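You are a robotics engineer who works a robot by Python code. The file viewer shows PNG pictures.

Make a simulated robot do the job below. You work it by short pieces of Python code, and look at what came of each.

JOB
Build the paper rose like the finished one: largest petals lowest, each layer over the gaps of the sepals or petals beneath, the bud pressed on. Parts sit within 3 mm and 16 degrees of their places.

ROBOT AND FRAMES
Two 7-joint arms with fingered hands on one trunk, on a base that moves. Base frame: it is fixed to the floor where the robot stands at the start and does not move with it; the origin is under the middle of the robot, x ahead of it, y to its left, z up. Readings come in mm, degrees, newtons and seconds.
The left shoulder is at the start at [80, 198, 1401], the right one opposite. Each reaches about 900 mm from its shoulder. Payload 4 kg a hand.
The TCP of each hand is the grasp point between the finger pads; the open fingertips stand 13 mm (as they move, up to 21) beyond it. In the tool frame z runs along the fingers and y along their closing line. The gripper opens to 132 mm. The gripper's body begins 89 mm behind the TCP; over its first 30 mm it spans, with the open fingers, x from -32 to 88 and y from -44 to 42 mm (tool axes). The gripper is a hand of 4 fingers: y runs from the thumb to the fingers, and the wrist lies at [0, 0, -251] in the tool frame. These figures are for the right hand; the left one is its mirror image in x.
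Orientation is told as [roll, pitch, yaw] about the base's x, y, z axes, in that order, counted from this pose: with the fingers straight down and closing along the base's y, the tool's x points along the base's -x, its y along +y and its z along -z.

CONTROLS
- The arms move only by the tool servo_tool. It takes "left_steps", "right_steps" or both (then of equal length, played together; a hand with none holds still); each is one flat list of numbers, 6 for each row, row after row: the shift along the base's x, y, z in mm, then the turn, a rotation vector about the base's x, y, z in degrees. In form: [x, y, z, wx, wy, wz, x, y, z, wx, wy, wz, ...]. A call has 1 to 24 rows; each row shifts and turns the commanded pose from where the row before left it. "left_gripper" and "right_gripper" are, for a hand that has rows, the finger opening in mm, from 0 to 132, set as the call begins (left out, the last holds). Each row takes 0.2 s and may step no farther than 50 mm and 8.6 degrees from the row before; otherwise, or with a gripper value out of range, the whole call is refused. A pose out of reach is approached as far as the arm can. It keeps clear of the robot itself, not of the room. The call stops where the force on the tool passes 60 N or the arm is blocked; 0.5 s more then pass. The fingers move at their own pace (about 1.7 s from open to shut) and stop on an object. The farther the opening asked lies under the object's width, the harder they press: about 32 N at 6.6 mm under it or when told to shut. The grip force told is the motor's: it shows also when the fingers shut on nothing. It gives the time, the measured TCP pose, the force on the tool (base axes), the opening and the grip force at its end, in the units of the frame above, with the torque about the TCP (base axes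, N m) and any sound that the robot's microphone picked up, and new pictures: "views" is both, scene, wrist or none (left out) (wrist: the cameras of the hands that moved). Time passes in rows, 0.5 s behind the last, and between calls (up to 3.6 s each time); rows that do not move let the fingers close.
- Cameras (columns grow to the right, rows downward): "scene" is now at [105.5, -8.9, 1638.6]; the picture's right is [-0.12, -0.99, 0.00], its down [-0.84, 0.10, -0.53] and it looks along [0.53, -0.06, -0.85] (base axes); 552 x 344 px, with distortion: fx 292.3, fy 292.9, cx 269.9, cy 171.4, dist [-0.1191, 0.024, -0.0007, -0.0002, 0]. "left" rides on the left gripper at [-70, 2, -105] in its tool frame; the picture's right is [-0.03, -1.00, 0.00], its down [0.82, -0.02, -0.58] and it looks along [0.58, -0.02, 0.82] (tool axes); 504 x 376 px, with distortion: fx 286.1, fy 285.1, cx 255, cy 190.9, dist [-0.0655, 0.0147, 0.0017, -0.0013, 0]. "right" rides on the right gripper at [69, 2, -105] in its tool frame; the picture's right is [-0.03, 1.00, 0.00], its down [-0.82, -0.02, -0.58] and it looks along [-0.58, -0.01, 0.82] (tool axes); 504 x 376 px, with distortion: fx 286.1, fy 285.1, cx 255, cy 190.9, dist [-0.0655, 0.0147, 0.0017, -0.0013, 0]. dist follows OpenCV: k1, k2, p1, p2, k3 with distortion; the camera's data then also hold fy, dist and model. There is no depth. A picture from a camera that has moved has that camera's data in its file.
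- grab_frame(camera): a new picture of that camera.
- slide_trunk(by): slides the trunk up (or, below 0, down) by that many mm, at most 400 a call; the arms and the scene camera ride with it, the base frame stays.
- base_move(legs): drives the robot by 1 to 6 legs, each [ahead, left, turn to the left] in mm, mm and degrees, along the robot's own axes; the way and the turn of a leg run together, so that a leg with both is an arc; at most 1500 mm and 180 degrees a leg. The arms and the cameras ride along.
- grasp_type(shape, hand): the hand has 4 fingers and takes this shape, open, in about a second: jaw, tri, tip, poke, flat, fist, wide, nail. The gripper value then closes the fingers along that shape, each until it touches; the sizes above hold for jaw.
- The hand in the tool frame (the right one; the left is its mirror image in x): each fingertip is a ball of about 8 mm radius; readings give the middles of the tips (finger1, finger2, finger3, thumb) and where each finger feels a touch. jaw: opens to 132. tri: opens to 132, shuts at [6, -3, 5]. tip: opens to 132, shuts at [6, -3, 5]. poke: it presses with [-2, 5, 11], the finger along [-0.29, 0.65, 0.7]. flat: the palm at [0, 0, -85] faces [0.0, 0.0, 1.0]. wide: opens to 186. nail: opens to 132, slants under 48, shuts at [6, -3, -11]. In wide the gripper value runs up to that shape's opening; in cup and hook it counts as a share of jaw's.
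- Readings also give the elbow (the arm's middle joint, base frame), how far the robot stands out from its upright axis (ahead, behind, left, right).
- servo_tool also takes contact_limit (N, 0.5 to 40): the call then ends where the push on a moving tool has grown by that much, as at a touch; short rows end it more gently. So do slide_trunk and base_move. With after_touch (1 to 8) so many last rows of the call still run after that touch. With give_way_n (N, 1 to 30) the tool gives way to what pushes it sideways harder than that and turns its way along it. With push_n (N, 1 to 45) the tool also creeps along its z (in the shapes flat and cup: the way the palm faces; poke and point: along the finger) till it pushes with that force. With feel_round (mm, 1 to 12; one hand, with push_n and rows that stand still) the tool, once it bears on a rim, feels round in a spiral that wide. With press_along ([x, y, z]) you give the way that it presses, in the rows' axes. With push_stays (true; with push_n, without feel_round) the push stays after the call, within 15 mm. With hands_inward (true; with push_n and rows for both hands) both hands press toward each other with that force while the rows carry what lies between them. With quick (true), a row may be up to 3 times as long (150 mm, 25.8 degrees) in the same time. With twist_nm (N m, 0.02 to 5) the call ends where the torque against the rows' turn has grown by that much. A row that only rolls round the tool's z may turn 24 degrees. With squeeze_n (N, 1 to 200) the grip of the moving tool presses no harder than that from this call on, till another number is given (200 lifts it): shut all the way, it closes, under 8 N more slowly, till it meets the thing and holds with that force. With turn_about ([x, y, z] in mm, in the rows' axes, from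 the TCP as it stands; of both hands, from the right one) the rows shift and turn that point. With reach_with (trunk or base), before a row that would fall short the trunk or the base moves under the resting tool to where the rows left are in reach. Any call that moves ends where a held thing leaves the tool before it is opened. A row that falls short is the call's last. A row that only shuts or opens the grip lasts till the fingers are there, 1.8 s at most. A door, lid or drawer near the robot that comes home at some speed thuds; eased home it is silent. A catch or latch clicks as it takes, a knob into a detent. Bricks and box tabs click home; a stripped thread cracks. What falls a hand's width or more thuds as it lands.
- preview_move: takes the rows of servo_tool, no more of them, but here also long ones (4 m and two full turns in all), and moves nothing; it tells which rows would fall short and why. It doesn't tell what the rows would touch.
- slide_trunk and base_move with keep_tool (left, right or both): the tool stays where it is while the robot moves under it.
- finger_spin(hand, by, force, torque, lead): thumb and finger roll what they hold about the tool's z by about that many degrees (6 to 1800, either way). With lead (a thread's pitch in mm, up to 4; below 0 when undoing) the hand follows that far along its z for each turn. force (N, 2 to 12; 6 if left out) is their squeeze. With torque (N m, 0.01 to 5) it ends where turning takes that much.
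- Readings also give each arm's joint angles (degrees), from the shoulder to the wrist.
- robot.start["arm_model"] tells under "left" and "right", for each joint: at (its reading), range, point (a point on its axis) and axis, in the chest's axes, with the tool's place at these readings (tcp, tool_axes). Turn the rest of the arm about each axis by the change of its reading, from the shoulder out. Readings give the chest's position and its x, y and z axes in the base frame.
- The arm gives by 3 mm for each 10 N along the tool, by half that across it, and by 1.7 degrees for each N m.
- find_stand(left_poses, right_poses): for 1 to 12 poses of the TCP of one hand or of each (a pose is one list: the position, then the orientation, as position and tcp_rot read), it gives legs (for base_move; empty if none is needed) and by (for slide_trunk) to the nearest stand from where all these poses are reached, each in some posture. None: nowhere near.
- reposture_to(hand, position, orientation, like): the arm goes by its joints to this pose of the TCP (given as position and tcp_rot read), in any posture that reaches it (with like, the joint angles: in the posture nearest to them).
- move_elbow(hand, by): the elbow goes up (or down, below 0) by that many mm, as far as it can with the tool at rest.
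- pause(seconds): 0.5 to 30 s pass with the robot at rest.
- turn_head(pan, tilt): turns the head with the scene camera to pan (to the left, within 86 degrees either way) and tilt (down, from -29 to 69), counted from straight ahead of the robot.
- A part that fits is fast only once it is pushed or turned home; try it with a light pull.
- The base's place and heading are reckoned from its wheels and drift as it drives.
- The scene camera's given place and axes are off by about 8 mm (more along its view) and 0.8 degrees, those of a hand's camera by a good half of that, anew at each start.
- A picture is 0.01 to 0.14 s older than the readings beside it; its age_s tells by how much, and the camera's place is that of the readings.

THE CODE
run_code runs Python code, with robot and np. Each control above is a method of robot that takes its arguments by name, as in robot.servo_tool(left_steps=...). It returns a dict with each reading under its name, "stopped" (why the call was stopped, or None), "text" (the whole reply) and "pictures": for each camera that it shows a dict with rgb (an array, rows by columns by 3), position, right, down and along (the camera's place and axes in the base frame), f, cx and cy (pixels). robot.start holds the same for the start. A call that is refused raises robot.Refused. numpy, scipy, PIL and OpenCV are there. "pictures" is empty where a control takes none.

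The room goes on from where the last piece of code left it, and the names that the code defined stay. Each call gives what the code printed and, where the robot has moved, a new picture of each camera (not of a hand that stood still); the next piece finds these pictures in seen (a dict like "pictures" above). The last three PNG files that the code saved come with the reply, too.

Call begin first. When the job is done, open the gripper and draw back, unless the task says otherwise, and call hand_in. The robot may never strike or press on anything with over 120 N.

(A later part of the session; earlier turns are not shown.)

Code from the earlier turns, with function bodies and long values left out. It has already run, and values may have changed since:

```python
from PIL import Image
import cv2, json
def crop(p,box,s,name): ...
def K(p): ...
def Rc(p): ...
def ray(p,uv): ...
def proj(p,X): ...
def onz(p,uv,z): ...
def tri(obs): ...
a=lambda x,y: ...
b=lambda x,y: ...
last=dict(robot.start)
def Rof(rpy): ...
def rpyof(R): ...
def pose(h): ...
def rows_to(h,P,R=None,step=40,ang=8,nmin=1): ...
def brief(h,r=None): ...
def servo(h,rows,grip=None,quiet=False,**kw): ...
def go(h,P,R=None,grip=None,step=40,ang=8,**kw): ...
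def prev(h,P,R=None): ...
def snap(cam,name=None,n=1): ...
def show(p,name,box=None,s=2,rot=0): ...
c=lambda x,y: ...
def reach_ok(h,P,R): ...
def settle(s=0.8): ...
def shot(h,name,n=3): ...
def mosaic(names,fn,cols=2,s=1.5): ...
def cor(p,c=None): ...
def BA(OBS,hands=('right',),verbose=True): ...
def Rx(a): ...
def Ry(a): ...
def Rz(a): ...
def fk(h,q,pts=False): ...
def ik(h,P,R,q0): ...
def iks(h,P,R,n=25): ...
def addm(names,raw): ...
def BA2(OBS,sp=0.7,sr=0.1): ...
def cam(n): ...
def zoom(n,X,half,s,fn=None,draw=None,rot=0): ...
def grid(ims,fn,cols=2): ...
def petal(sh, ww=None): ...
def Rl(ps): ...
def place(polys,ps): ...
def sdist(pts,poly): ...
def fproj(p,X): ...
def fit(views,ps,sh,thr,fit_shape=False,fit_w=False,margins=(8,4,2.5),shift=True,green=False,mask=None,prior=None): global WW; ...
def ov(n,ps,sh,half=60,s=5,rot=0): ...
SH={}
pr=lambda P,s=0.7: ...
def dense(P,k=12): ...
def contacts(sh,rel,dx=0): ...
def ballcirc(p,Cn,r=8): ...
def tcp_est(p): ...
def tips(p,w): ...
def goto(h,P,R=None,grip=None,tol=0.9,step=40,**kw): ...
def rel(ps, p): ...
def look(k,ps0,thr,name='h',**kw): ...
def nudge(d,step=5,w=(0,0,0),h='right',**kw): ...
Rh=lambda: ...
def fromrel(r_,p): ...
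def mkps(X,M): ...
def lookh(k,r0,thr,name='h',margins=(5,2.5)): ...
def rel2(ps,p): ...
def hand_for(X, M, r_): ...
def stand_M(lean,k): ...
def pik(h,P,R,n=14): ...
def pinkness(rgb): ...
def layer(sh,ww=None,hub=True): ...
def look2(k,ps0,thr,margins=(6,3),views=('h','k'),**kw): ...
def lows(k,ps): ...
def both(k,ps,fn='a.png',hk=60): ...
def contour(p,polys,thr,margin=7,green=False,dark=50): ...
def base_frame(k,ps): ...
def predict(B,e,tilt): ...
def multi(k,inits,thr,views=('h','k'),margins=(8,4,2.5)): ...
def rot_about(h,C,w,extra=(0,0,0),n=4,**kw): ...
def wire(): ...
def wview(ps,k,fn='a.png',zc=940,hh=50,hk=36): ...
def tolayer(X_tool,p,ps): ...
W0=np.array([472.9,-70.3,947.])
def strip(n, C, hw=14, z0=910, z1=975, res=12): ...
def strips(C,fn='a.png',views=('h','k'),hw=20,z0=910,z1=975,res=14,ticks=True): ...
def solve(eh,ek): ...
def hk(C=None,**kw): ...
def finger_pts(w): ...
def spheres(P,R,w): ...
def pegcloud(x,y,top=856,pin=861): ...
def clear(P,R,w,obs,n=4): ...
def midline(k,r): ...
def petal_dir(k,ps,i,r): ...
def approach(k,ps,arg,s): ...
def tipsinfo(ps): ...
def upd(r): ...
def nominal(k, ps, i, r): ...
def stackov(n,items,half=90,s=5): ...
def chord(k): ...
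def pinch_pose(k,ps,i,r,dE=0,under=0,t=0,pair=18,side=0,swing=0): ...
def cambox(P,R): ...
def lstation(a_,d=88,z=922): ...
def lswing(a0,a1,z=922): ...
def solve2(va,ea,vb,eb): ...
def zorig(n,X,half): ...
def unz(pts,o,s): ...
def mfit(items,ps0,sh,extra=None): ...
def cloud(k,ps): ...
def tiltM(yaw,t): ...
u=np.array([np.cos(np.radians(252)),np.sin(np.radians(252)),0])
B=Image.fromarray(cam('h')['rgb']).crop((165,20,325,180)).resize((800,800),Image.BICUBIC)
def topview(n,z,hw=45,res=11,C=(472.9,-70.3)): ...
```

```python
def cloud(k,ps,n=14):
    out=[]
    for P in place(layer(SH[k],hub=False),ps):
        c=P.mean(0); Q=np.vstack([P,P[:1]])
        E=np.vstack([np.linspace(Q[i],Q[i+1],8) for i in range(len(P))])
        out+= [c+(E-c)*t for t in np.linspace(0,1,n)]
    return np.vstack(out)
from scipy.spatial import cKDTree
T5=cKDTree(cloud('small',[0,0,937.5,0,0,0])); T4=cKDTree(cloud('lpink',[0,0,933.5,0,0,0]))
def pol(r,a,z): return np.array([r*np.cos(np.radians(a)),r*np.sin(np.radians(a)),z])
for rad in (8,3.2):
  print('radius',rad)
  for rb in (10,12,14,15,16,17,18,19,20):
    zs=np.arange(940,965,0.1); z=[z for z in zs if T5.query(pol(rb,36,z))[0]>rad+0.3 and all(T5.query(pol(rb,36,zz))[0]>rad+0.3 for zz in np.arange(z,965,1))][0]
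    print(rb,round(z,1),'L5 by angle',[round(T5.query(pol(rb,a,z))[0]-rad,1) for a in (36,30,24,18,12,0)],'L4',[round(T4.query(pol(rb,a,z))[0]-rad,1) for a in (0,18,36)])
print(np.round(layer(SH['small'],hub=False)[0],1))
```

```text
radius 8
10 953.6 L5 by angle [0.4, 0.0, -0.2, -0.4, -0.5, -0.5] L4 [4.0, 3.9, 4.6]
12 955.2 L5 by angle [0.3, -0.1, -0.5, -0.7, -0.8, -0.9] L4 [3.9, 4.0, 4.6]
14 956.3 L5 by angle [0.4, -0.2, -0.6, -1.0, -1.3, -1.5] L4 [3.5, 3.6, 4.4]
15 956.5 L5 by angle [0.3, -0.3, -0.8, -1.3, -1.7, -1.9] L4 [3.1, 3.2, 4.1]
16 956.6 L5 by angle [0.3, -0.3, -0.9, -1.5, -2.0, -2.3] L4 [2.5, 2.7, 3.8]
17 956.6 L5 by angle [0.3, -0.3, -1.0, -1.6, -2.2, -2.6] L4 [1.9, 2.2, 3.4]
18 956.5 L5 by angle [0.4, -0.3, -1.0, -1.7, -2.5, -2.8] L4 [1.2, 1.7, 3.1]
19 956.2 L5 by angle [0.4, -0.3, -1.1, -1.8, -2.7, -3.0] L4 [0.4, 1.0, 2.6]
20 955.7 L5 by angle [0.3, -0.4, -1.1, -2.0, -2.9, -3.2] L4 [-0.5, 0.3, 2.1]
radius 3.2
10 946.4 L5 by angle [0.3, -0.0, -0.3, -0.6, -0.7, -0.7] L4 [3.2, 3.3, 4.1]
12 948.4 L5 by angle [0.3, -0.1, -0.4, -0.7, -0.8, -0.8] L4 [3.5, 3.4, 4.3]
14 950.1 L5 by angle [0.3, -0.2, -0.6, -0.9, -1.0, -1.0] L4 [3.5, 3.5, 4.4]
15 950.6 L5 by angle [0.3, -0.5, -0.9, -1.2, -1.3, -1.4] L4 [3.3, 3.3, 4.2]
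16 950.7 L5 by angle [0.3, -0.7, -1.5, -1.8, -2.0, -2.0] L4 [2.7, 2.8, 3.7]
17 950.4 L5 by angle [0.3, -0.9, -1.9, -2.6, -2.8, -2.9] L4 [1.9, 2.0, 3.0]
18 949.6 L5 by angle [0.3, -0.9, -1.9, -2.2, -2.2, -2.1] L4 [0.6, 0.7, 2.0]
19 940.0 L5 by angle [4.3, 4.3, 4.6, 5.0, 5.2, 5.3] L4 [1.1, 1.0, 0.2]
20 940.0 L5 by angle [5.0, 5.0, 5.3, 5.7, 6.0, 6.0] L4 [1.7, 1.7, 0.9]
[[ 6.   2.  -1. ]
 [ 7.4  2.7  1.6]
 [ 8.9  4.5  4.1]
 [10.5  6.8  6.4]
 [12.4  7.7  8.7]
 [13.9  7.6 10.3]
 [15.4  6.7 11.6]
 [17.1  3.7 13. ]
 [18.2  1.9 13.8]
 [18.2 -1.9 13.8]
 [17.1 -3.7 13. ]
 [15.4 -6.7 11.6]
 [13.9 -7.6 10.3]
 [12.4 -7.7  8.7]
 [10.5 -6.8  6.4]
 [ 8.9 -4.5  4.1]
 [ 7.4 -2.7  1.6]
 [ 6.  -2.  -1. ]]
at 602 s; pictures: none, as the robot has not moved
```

```python
CS=np.array([472.9,-70.3,0])
def tipP(r,a,zb,w=50): return CS+pol(r,a,zb)+[18,-(w/2+8),5]
P=tipP(16.5,17,975); print(P,reach_ok('right',P,Rof([0,0,0])),reach_ok('right',tipP(16.5,0,957),Rof([0,0,0])))
go('right',P+[0,0,20],[0,0,0],grip=50,step=15)
print(lswing(50,8,z=950))
goto('right',tipP(16.5,17,967),[0,0,0],step=6)
shot('left','k',4); shot('right','h',4)
print(last['right_fingertips'])
strips(W0,views=('k',),hw=36,z0=925,z1=985,res=14)
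zoom('h',[480,-70,950],60,7,'b.png')
```

```text
[506.67902847 -98.47586687 980.        ] True True
right pos [505.4, -99.5, 998.7] rot [0.2, 0.3, 0.1] F [0.3, -0.4, -0.3] w 49.8 gf 0.0 stop None
True
right pos [506.2, -98.6, 971.7] rot [0.1, -0.1, 0.0] F [-0.1, -0.2, -0.5] w 49.8 gf 0.0 stop None
[[17.7, 32.4, 4.9], [-18.3, 33.2, 4.5], [-18.3, -33.2, 4.9], [18.4, -32.9, 4.9]]
k lateral [-0.99 -0.17  0.  ]
at 610 s; pictures: scene, right, left, a.png, b.png
```

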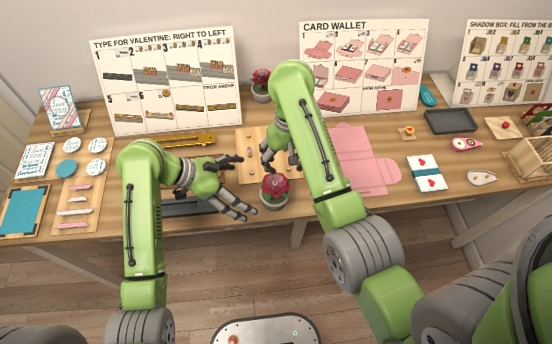

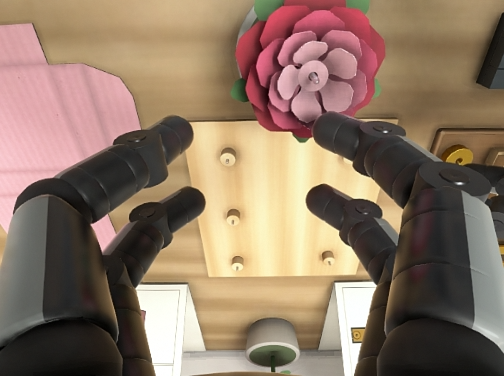

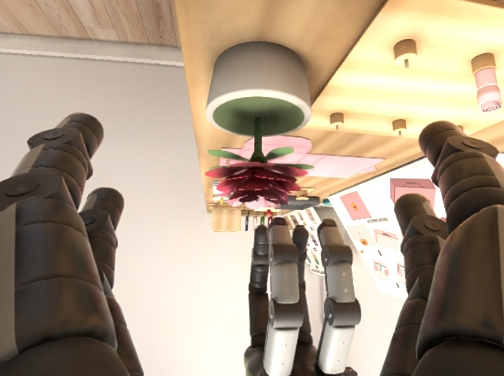

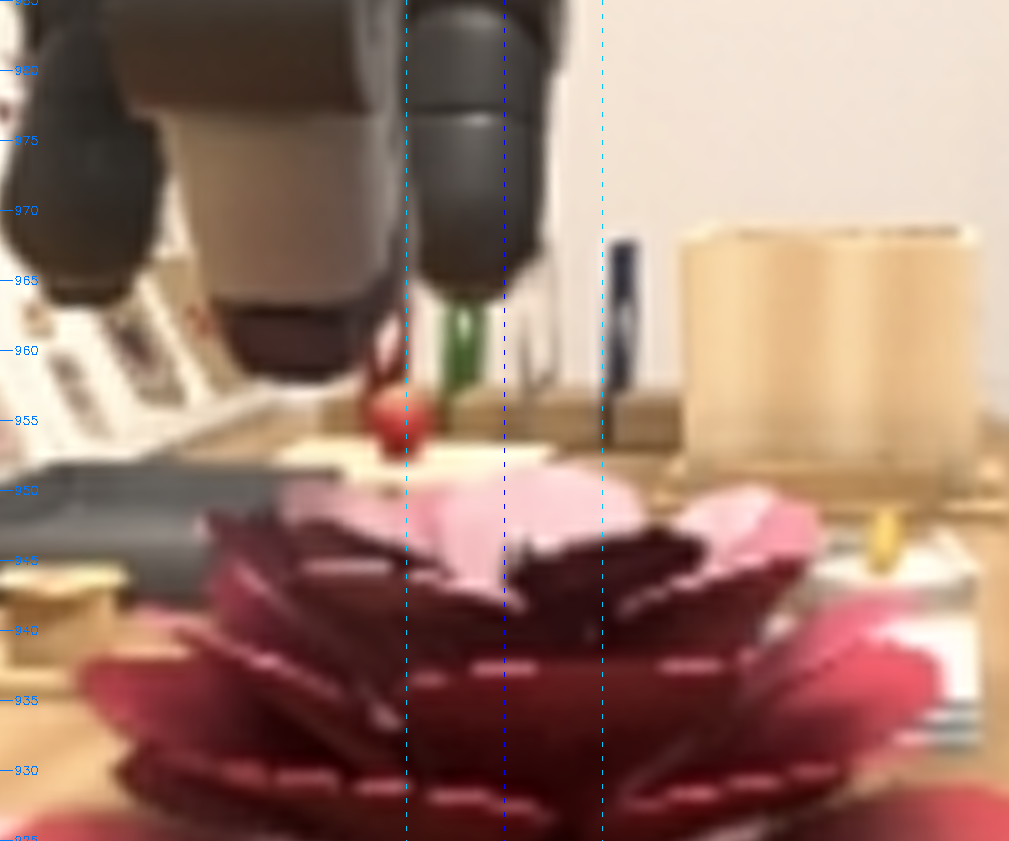

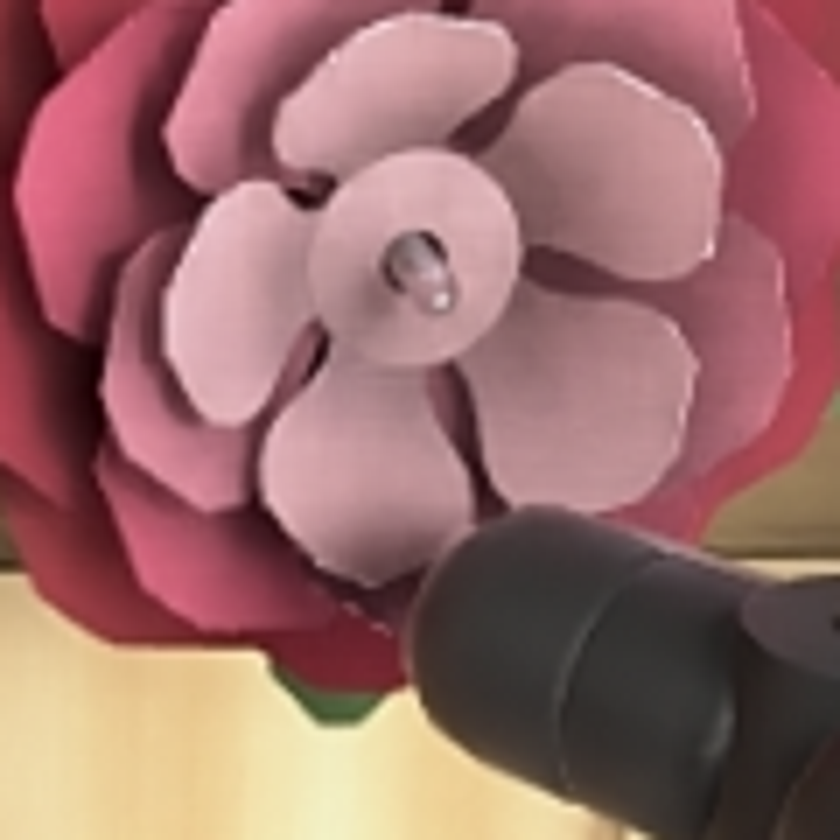

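```python
def lk(fn='a.png'):
    shot('left','k',4); shot('right','h',4)
    strips(W0,'a.png',views=('k',),hw=28,z0=930,z1=972,res=16)
    a=Image.open('a.png').copy(); b=zoom('h',[476,-70,948],56,6); 
    W=Image.new('RGB',(a.width+b.width,max(a.height,b.height))); W.paste(a,(0,0)); W.paste(b,(a.width,0)); W.save('a.png')
nudge([0.5,0,-9],step=1,contact_limit=2); lk()
```

```text
right pos [508.5, -99.0, 962.4] rot [0.1, -0.1, 0.0] F [0.1, 0.4, 0.6] w 49.8 gf 0.0 stop None
k lateral [-0.99 -0.17  0.  ]
at 614 s; pictures: scene, right, a.png
```

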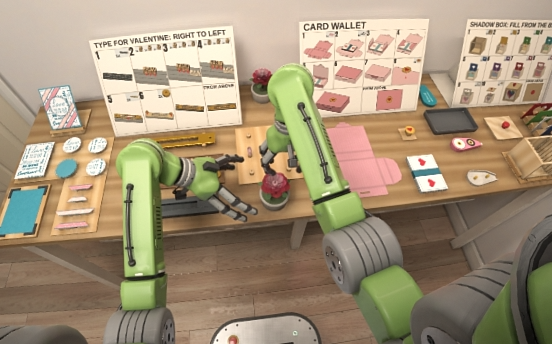

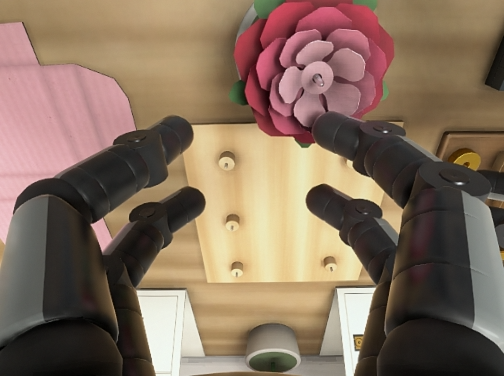

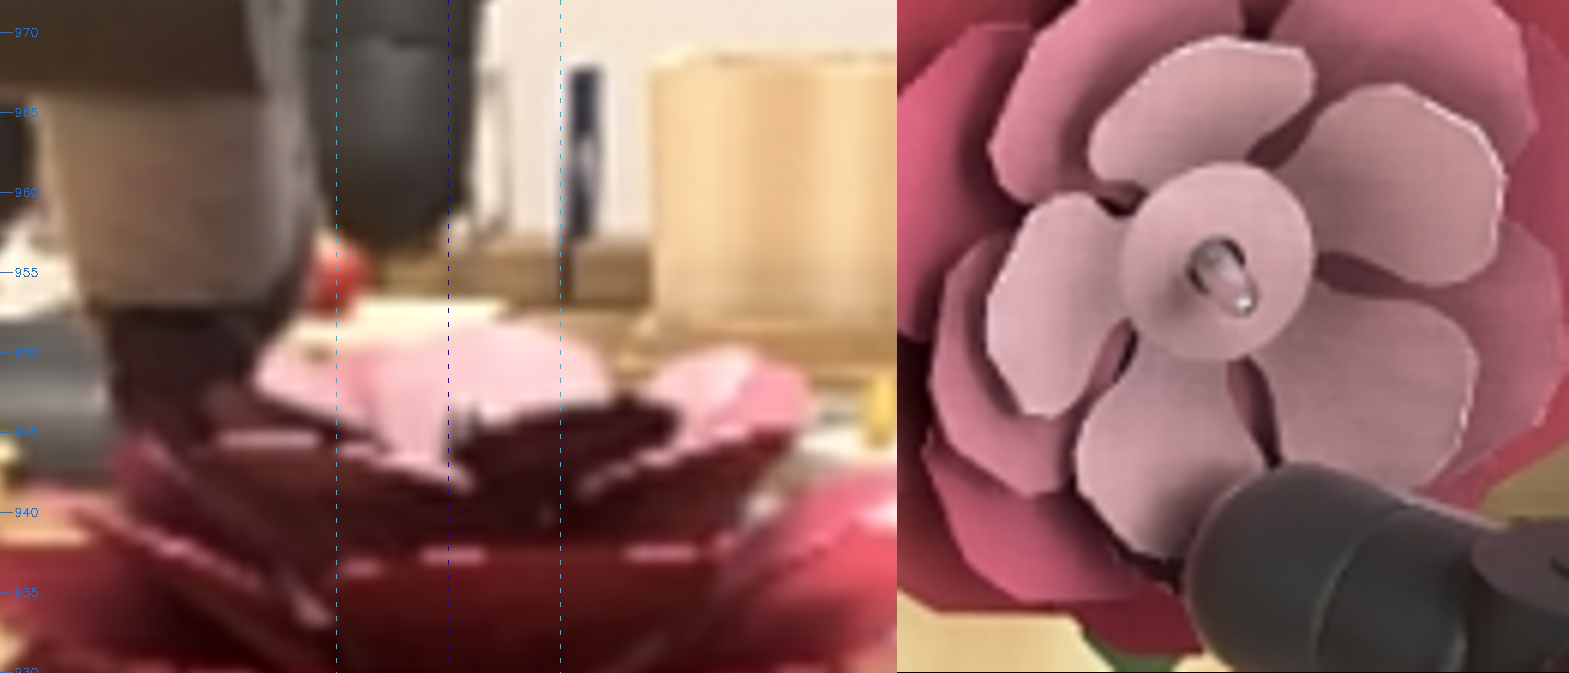

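```python
nudge([0.3,-5,0],step=0.6,contact_limit=2); lk()
```

```text
right pos [507.5, -104.7, 962.5] rot [0.1, -0.1, 0.0] F [0.4, 0.6, 0.0] w 49.8 gf 0.1 stop None
k lateral [-0.99 -0.17  0.  ]
at 618 s; pictures: scene, right, a.png
```

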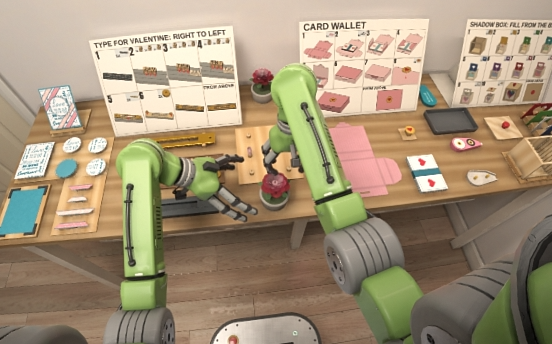

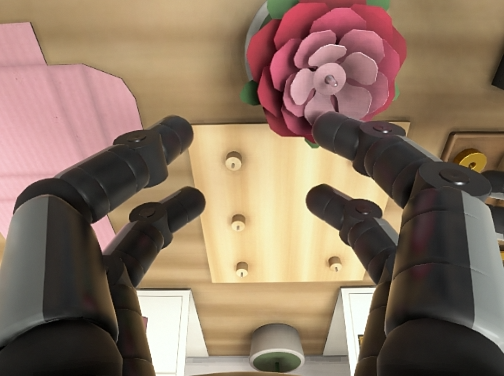

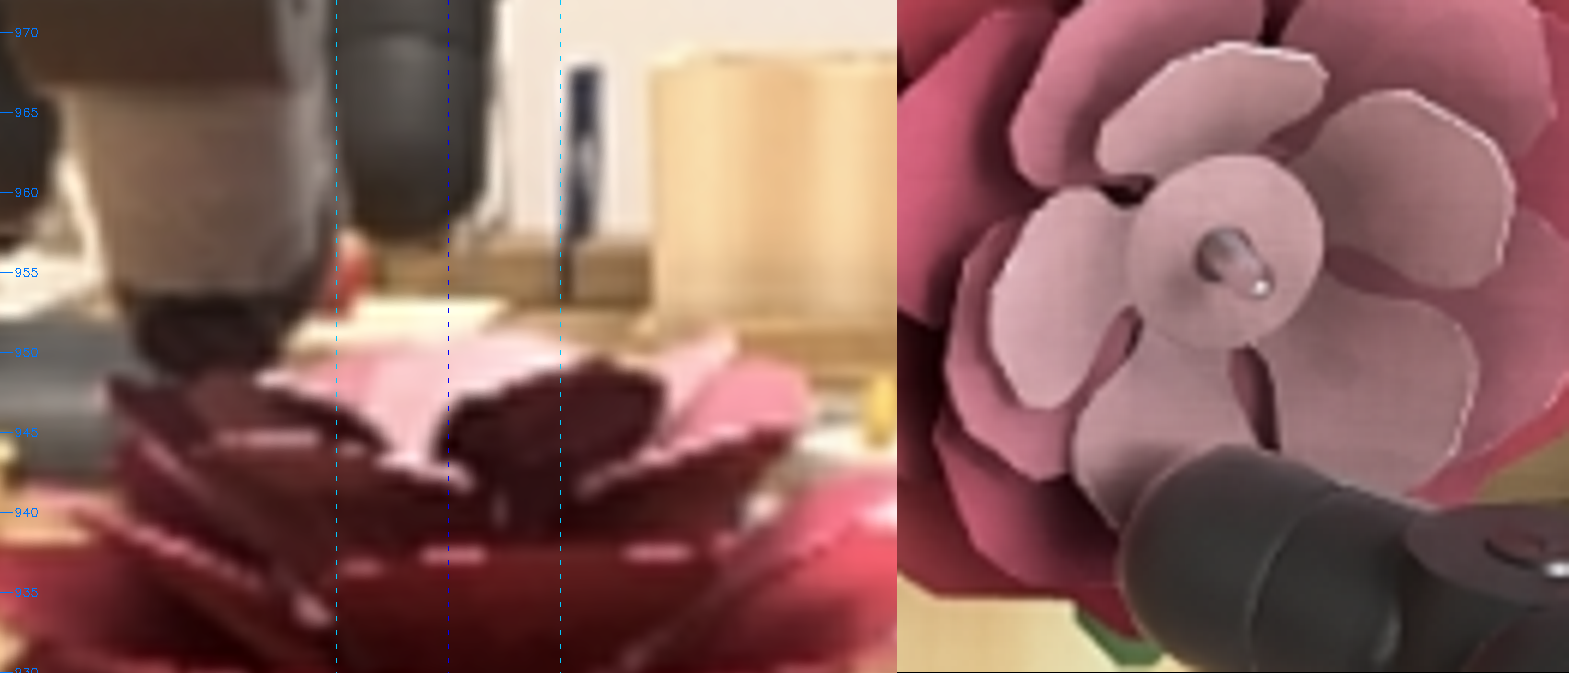

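```python
nudge([0,0,10],step=1.5)
nudge([0,0,14],step=5)
def twoP(psi,zb,rb=16): return CS+pol(rb*np.cos(np.radians(72))+18,psi,zb+5)
P=twoP(18,978); print(reach_ok('right',P,Rof([0,0,18])),reach_ok('right',twoP(-8,957),Rof([0,0,-8])))
go('right',P,[0,0,18],grip=14.5,step=10,ang=4)
goto('right',twoP(18,967),[0,0,18],step=5)
print(lswing(8,55,z=950))
lk()
print(last['right_fingertips'])
```

```text
right pos [507.6, -102.7, 971.1] rot [0.1, -0.1, 0.0] F [0.7, 0.0, 0.2] w 49.8 gf 0.1 stop None
right pos [508.0, -104.7, 986.5] rot [0.1, -0.1, 0.0] F [-0.3, -0.1, 0.9] w 49.8 gf 0.0 stop None
True True
right pos [493.9, -61.5, 983.0] rot [0.0, -0.1, 17.7] F [-0.4, 0.2, 0.3] w 17.3 gf 0.7 stop None
right pos [494.6, -63.2, 972.2] rot [0.2, 0.1, 18.1] F [0.4, -0.2, -0.3] w 15.2 gf 0.1 stop None
True
k lateral [-0.55 -0.83  0.  ]
[[17.8, 14.7, 5.1], [-17.8, 14.9, 5.3], [-18.7, -15.3, 5.7], [17.8, -14.2, 5.2]]
at 628 s; pictures: scene, right, left, a.png
```

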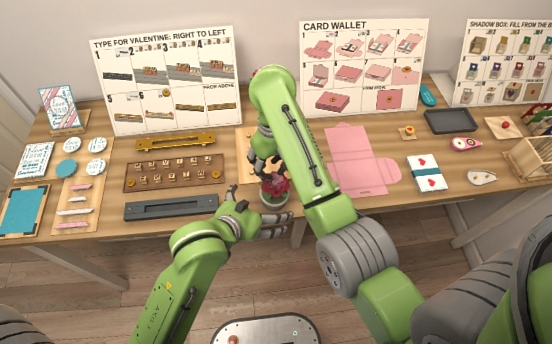

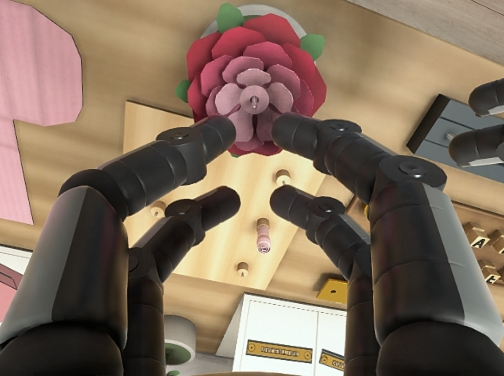

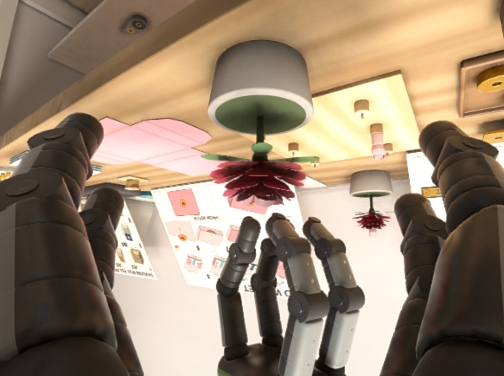

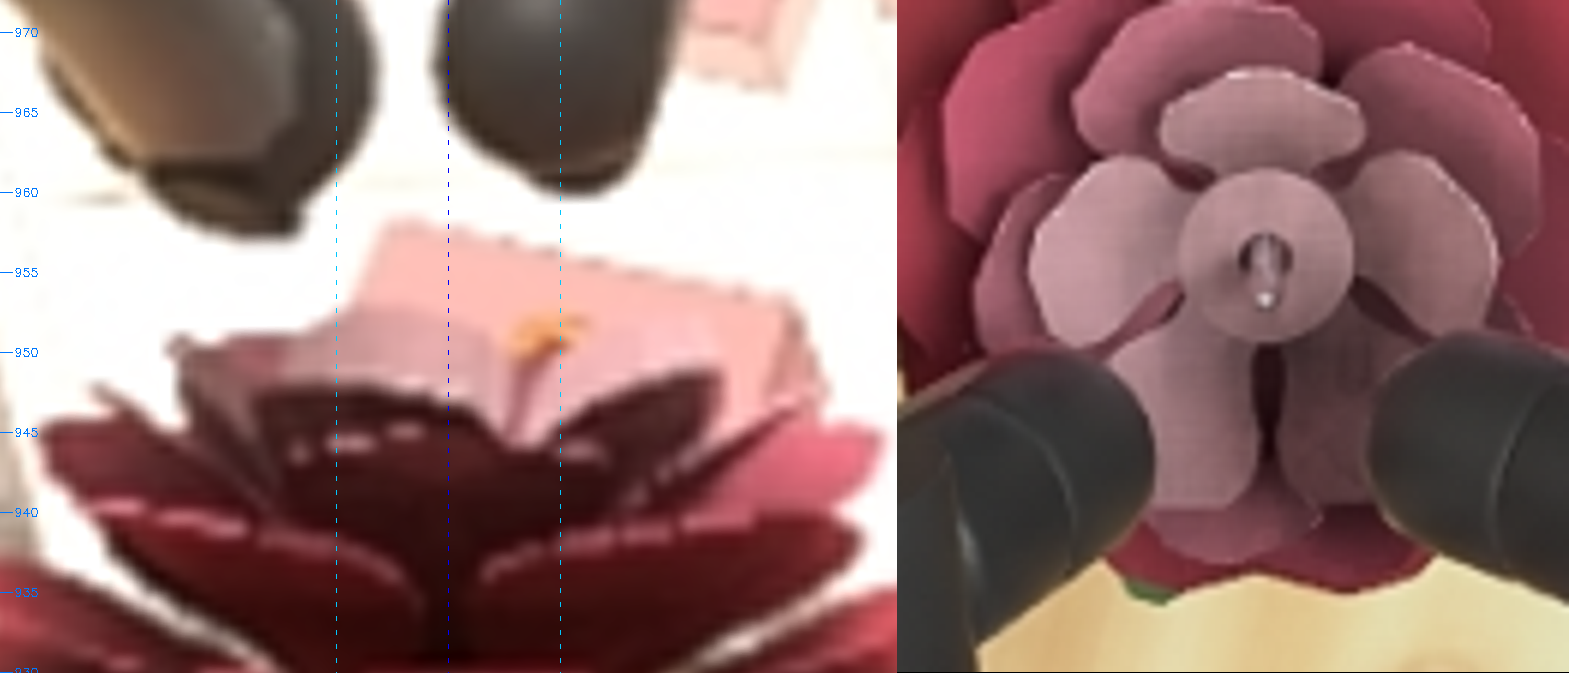

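```python
nudge([0,0,-9.6],step=1,contact_limit=2); lk(); Image.open('a.png').save('b.png')
PSI=18.
def turn(da,n):
    global PSI
    rows=[]
    for j in range(n):
        d=twoP(PSI+da/n,957)-twoP(PSI,957); rows.append(list(d)+[0,0,da/n]); PSI+=da/n
    return servo('right',rows,contact_limit=2)
turn(-10,6); lk()
```

```text
right pos [496.1, -64.4, 963.1] rot [0.2, 0.1, 18.1] F [-0.1, 0.7, 0.5] w 15.2 gf 0.1 stop None
k lateral [-0.55 -0.83  0.  ]
right pos [495.3, -66.7, 961.3] rot [0.1, 0.1, 8.2] F [-0.1, 0.5, 0.4] w 15.2 gf 0.1 stop None
k lateral [-0.55 -0.83  0.  ]
at 635 s; pictures: scene, right, b.png, a.png
```

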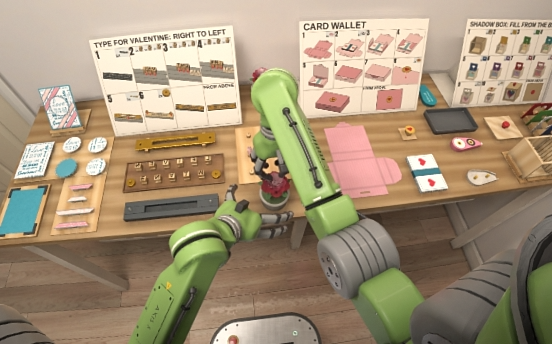

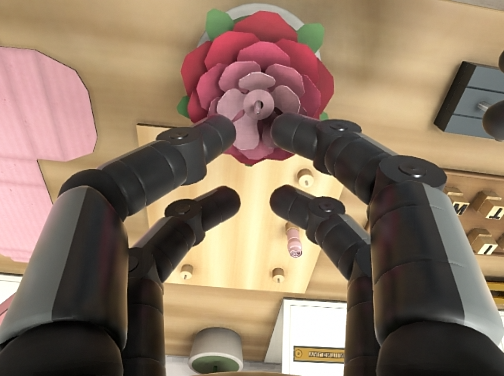

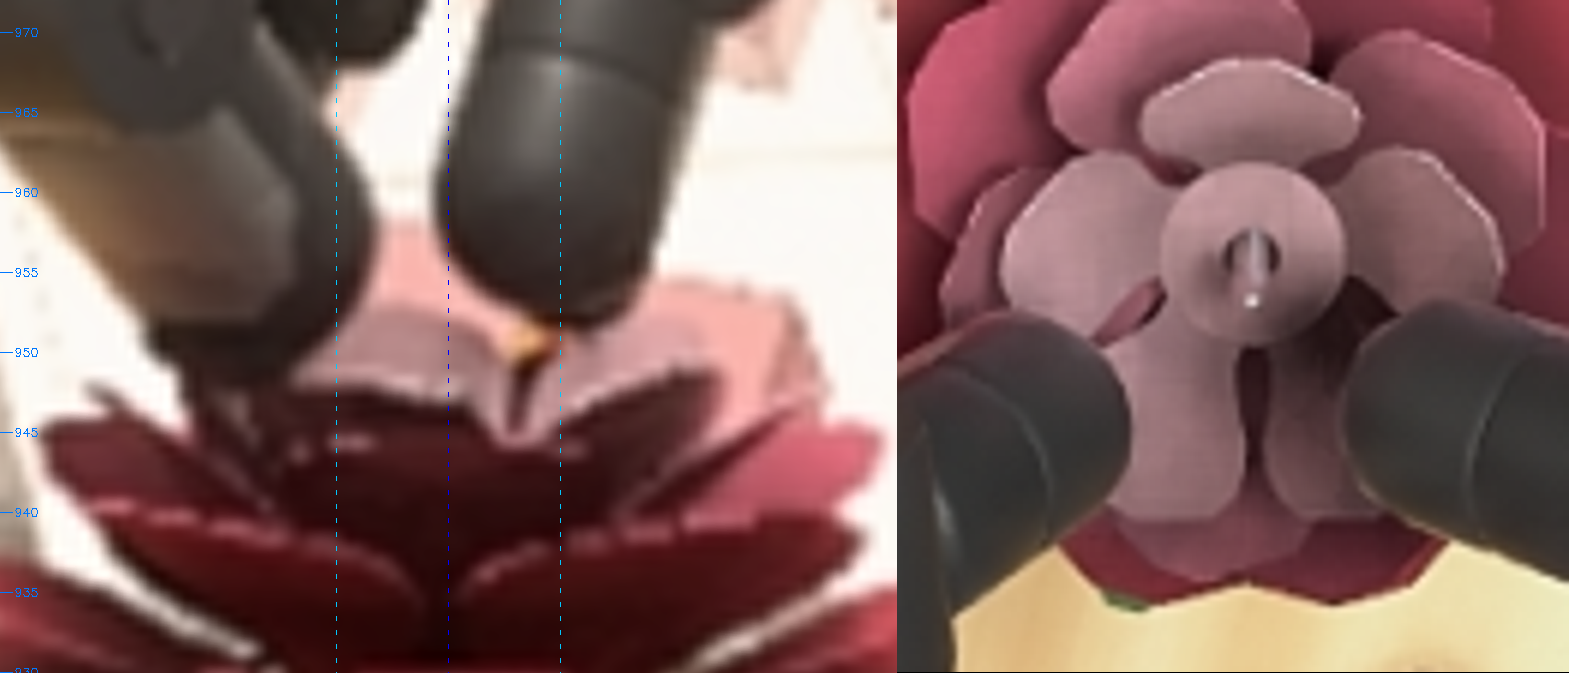

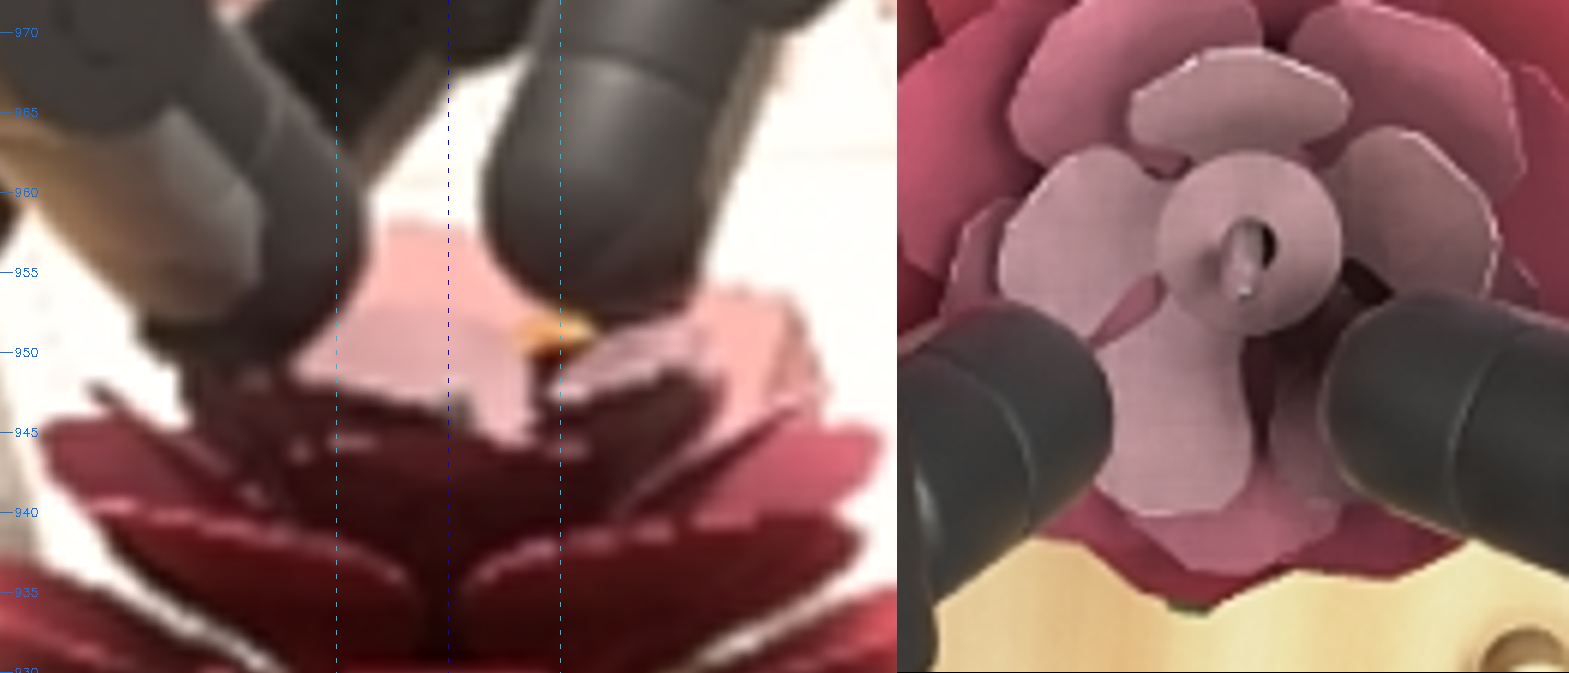

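```python
turn(-11,8); lk()
```

```text
right pos [496.7, -73.3, 963.3] rot [-0.2, 0.0, -2.8] F [-0.6, -0.1, -0.5] w 15.2 gf 0.0 stop None
k lateral [-0.55 -0.83  0.  ]
at 639 s; pictures: scene, right, a.png
```

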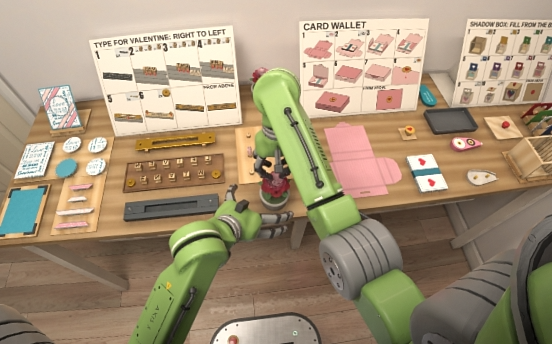

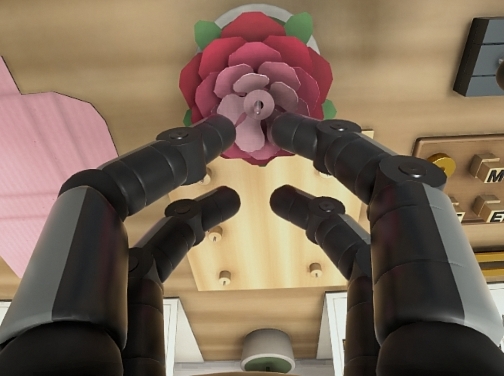

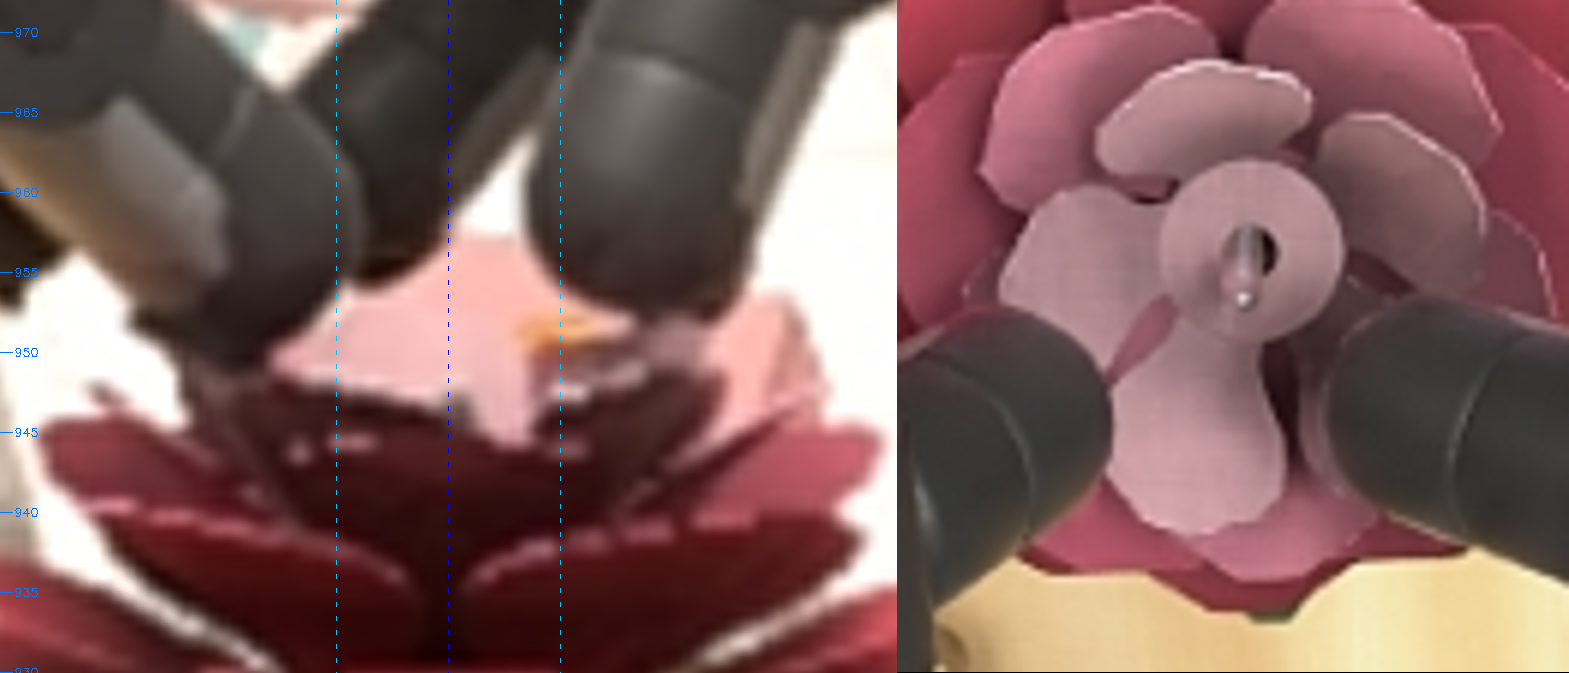

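```python
nudge([0,0,2],step=1); turn(15,5)
nudge([0,0,-3.3],step=0.5,contact_limit=1.5); settle(1); brief('right'); lk(); Image.open('a.png').save('b.png')
turn(-9,7); settle(1); brief('right'); lk()
```

```text
right pos [496.6, -74.1, 963.3] rot [-0.2, -0.1, -2.6] F [0.2, -0.5, -0.3] w 15.2 gf 0.2 stop None
right pos [495.5, -66.1, 964.5] rot [0.1, -0.2, 12.1] F [1.4, -0.5, 0.1] w 15.2 gf 0.0 stop None
right pos [496.7, -65.9, 960.6] rot [0.1, -0.2, 12.0] F [-0.2, -0.8, 0.4] w 15.2 gf 0.1 stop None
right pos [496.8, -65.9, 960.8] rot [0.1, -0.2, 12.0] F [0.6, -0.3, -0.1] w 15.2 gf 0.1 stop None
k lateral [-0.55 -0.83  0.  ]
right pos [496.9, -69.5, 961.1] rot [0.0, 0.1, 3.1] F [-0.8, -0.2, 0.4] w 15.2 gf 0.1 stop None
right pos [496.9, -69.6, 961.1] rot [0.0, 0.1, 3.2] F [-0.2, -0.3, 0.4] w 15.2 gf 0.1 stop None
k lateral [-0.55 -0.83  0.  ]
at 649 s; pictures: scene, right, b.png, a.png
```

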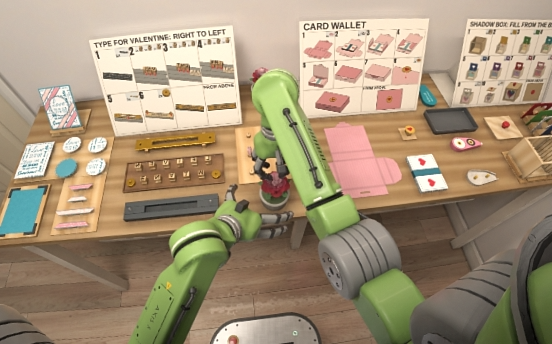

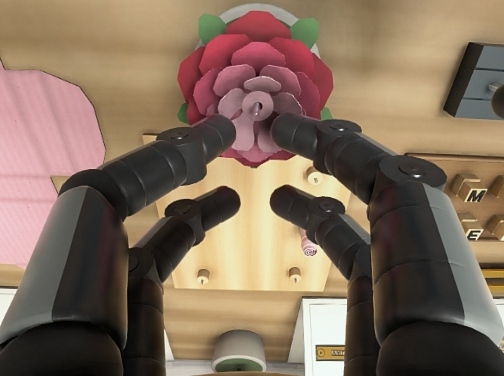

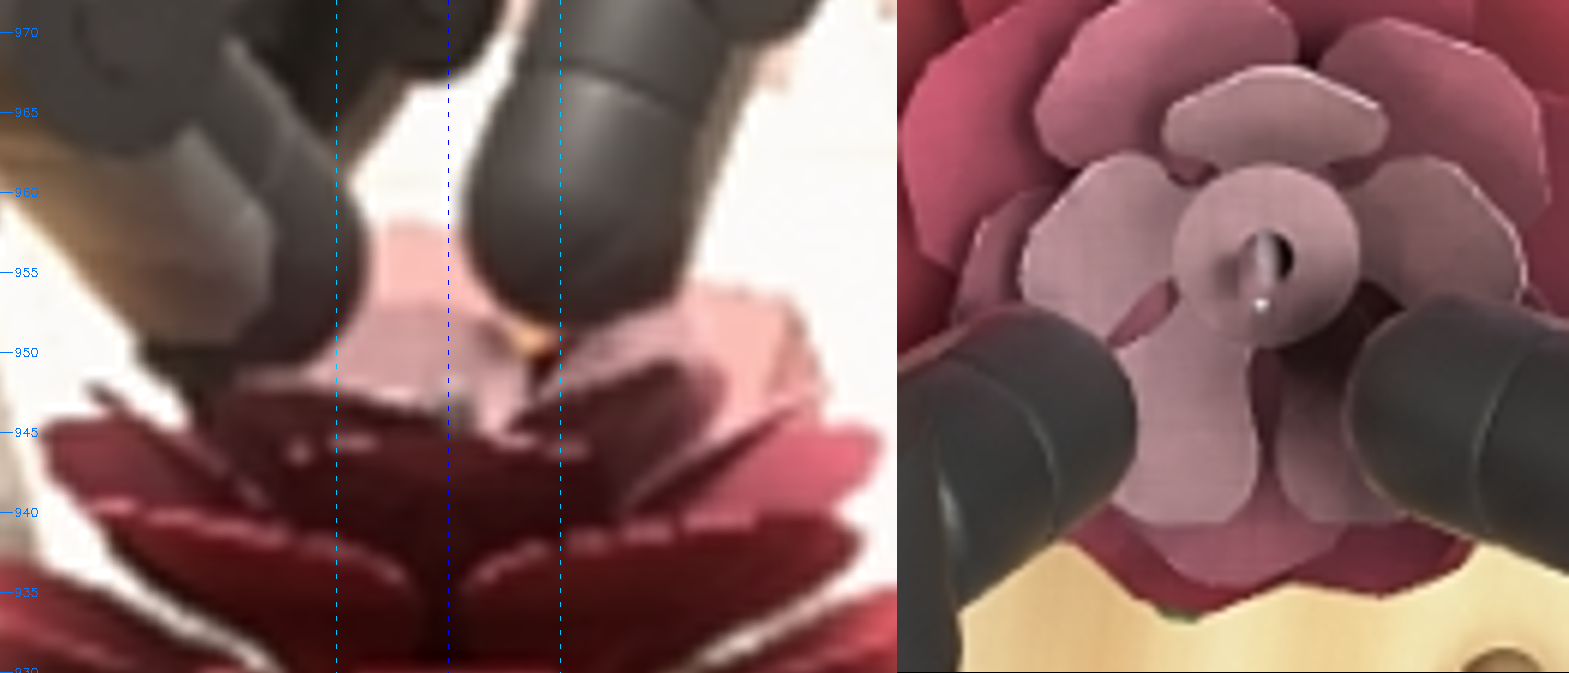

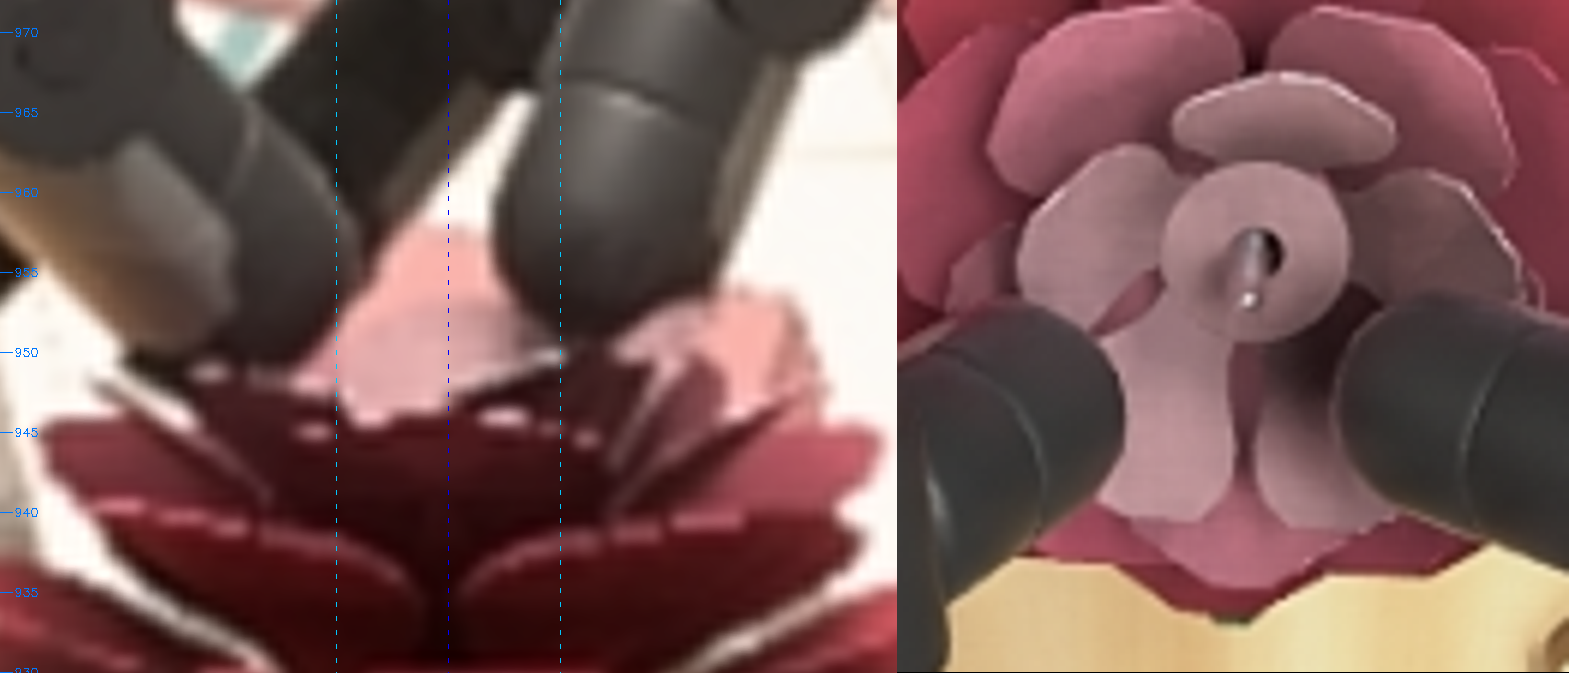

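```python
nudge([0,0,8],step=1); nudge([0,0,15],step=5)
go('right',[510,-70,990],[0,0,0],grip=80,step=10,ang=6)
shot('right','t',4); shot('left','k',4)
grid([zoom('t',[472.9,-70.3,935],75,6),stackov('t',[('small',[472.9,-70.3,937.5,0,0,36]),('lpink',[472.9,-70.3,933.5,0,0,0]),('pink',[472.9,-70.3,929.5,0,0,36])],75,6)],'b.png')
strips(W0,'a.png',views=('k',),hw=42,z0=905,z1=965,res=13)
```

```text
right pos [495.6, -69.4, 968.7] rot [0.0, 0.1, 3.2] F [-0.5, 0.7, -0.3] w 15.2 gf 0.0 stop None
right pos [496.9, -69.9, 983.6] rot [0.0, 0.1, 3.1] F [-0.2, -0.6, 0.8] w 15.2 gf 0.0 stop None
right pos [508.7, -70.8, 989.8] rot [-0.1, 0.0, -0.1] F [0.3, 0.9, -0.2] w 73.7 gf 0.0 stop None
k lateral [-0.55 -0.83  0.  ]
at 654 s; pictures: scene, right, b.png, a.png
```

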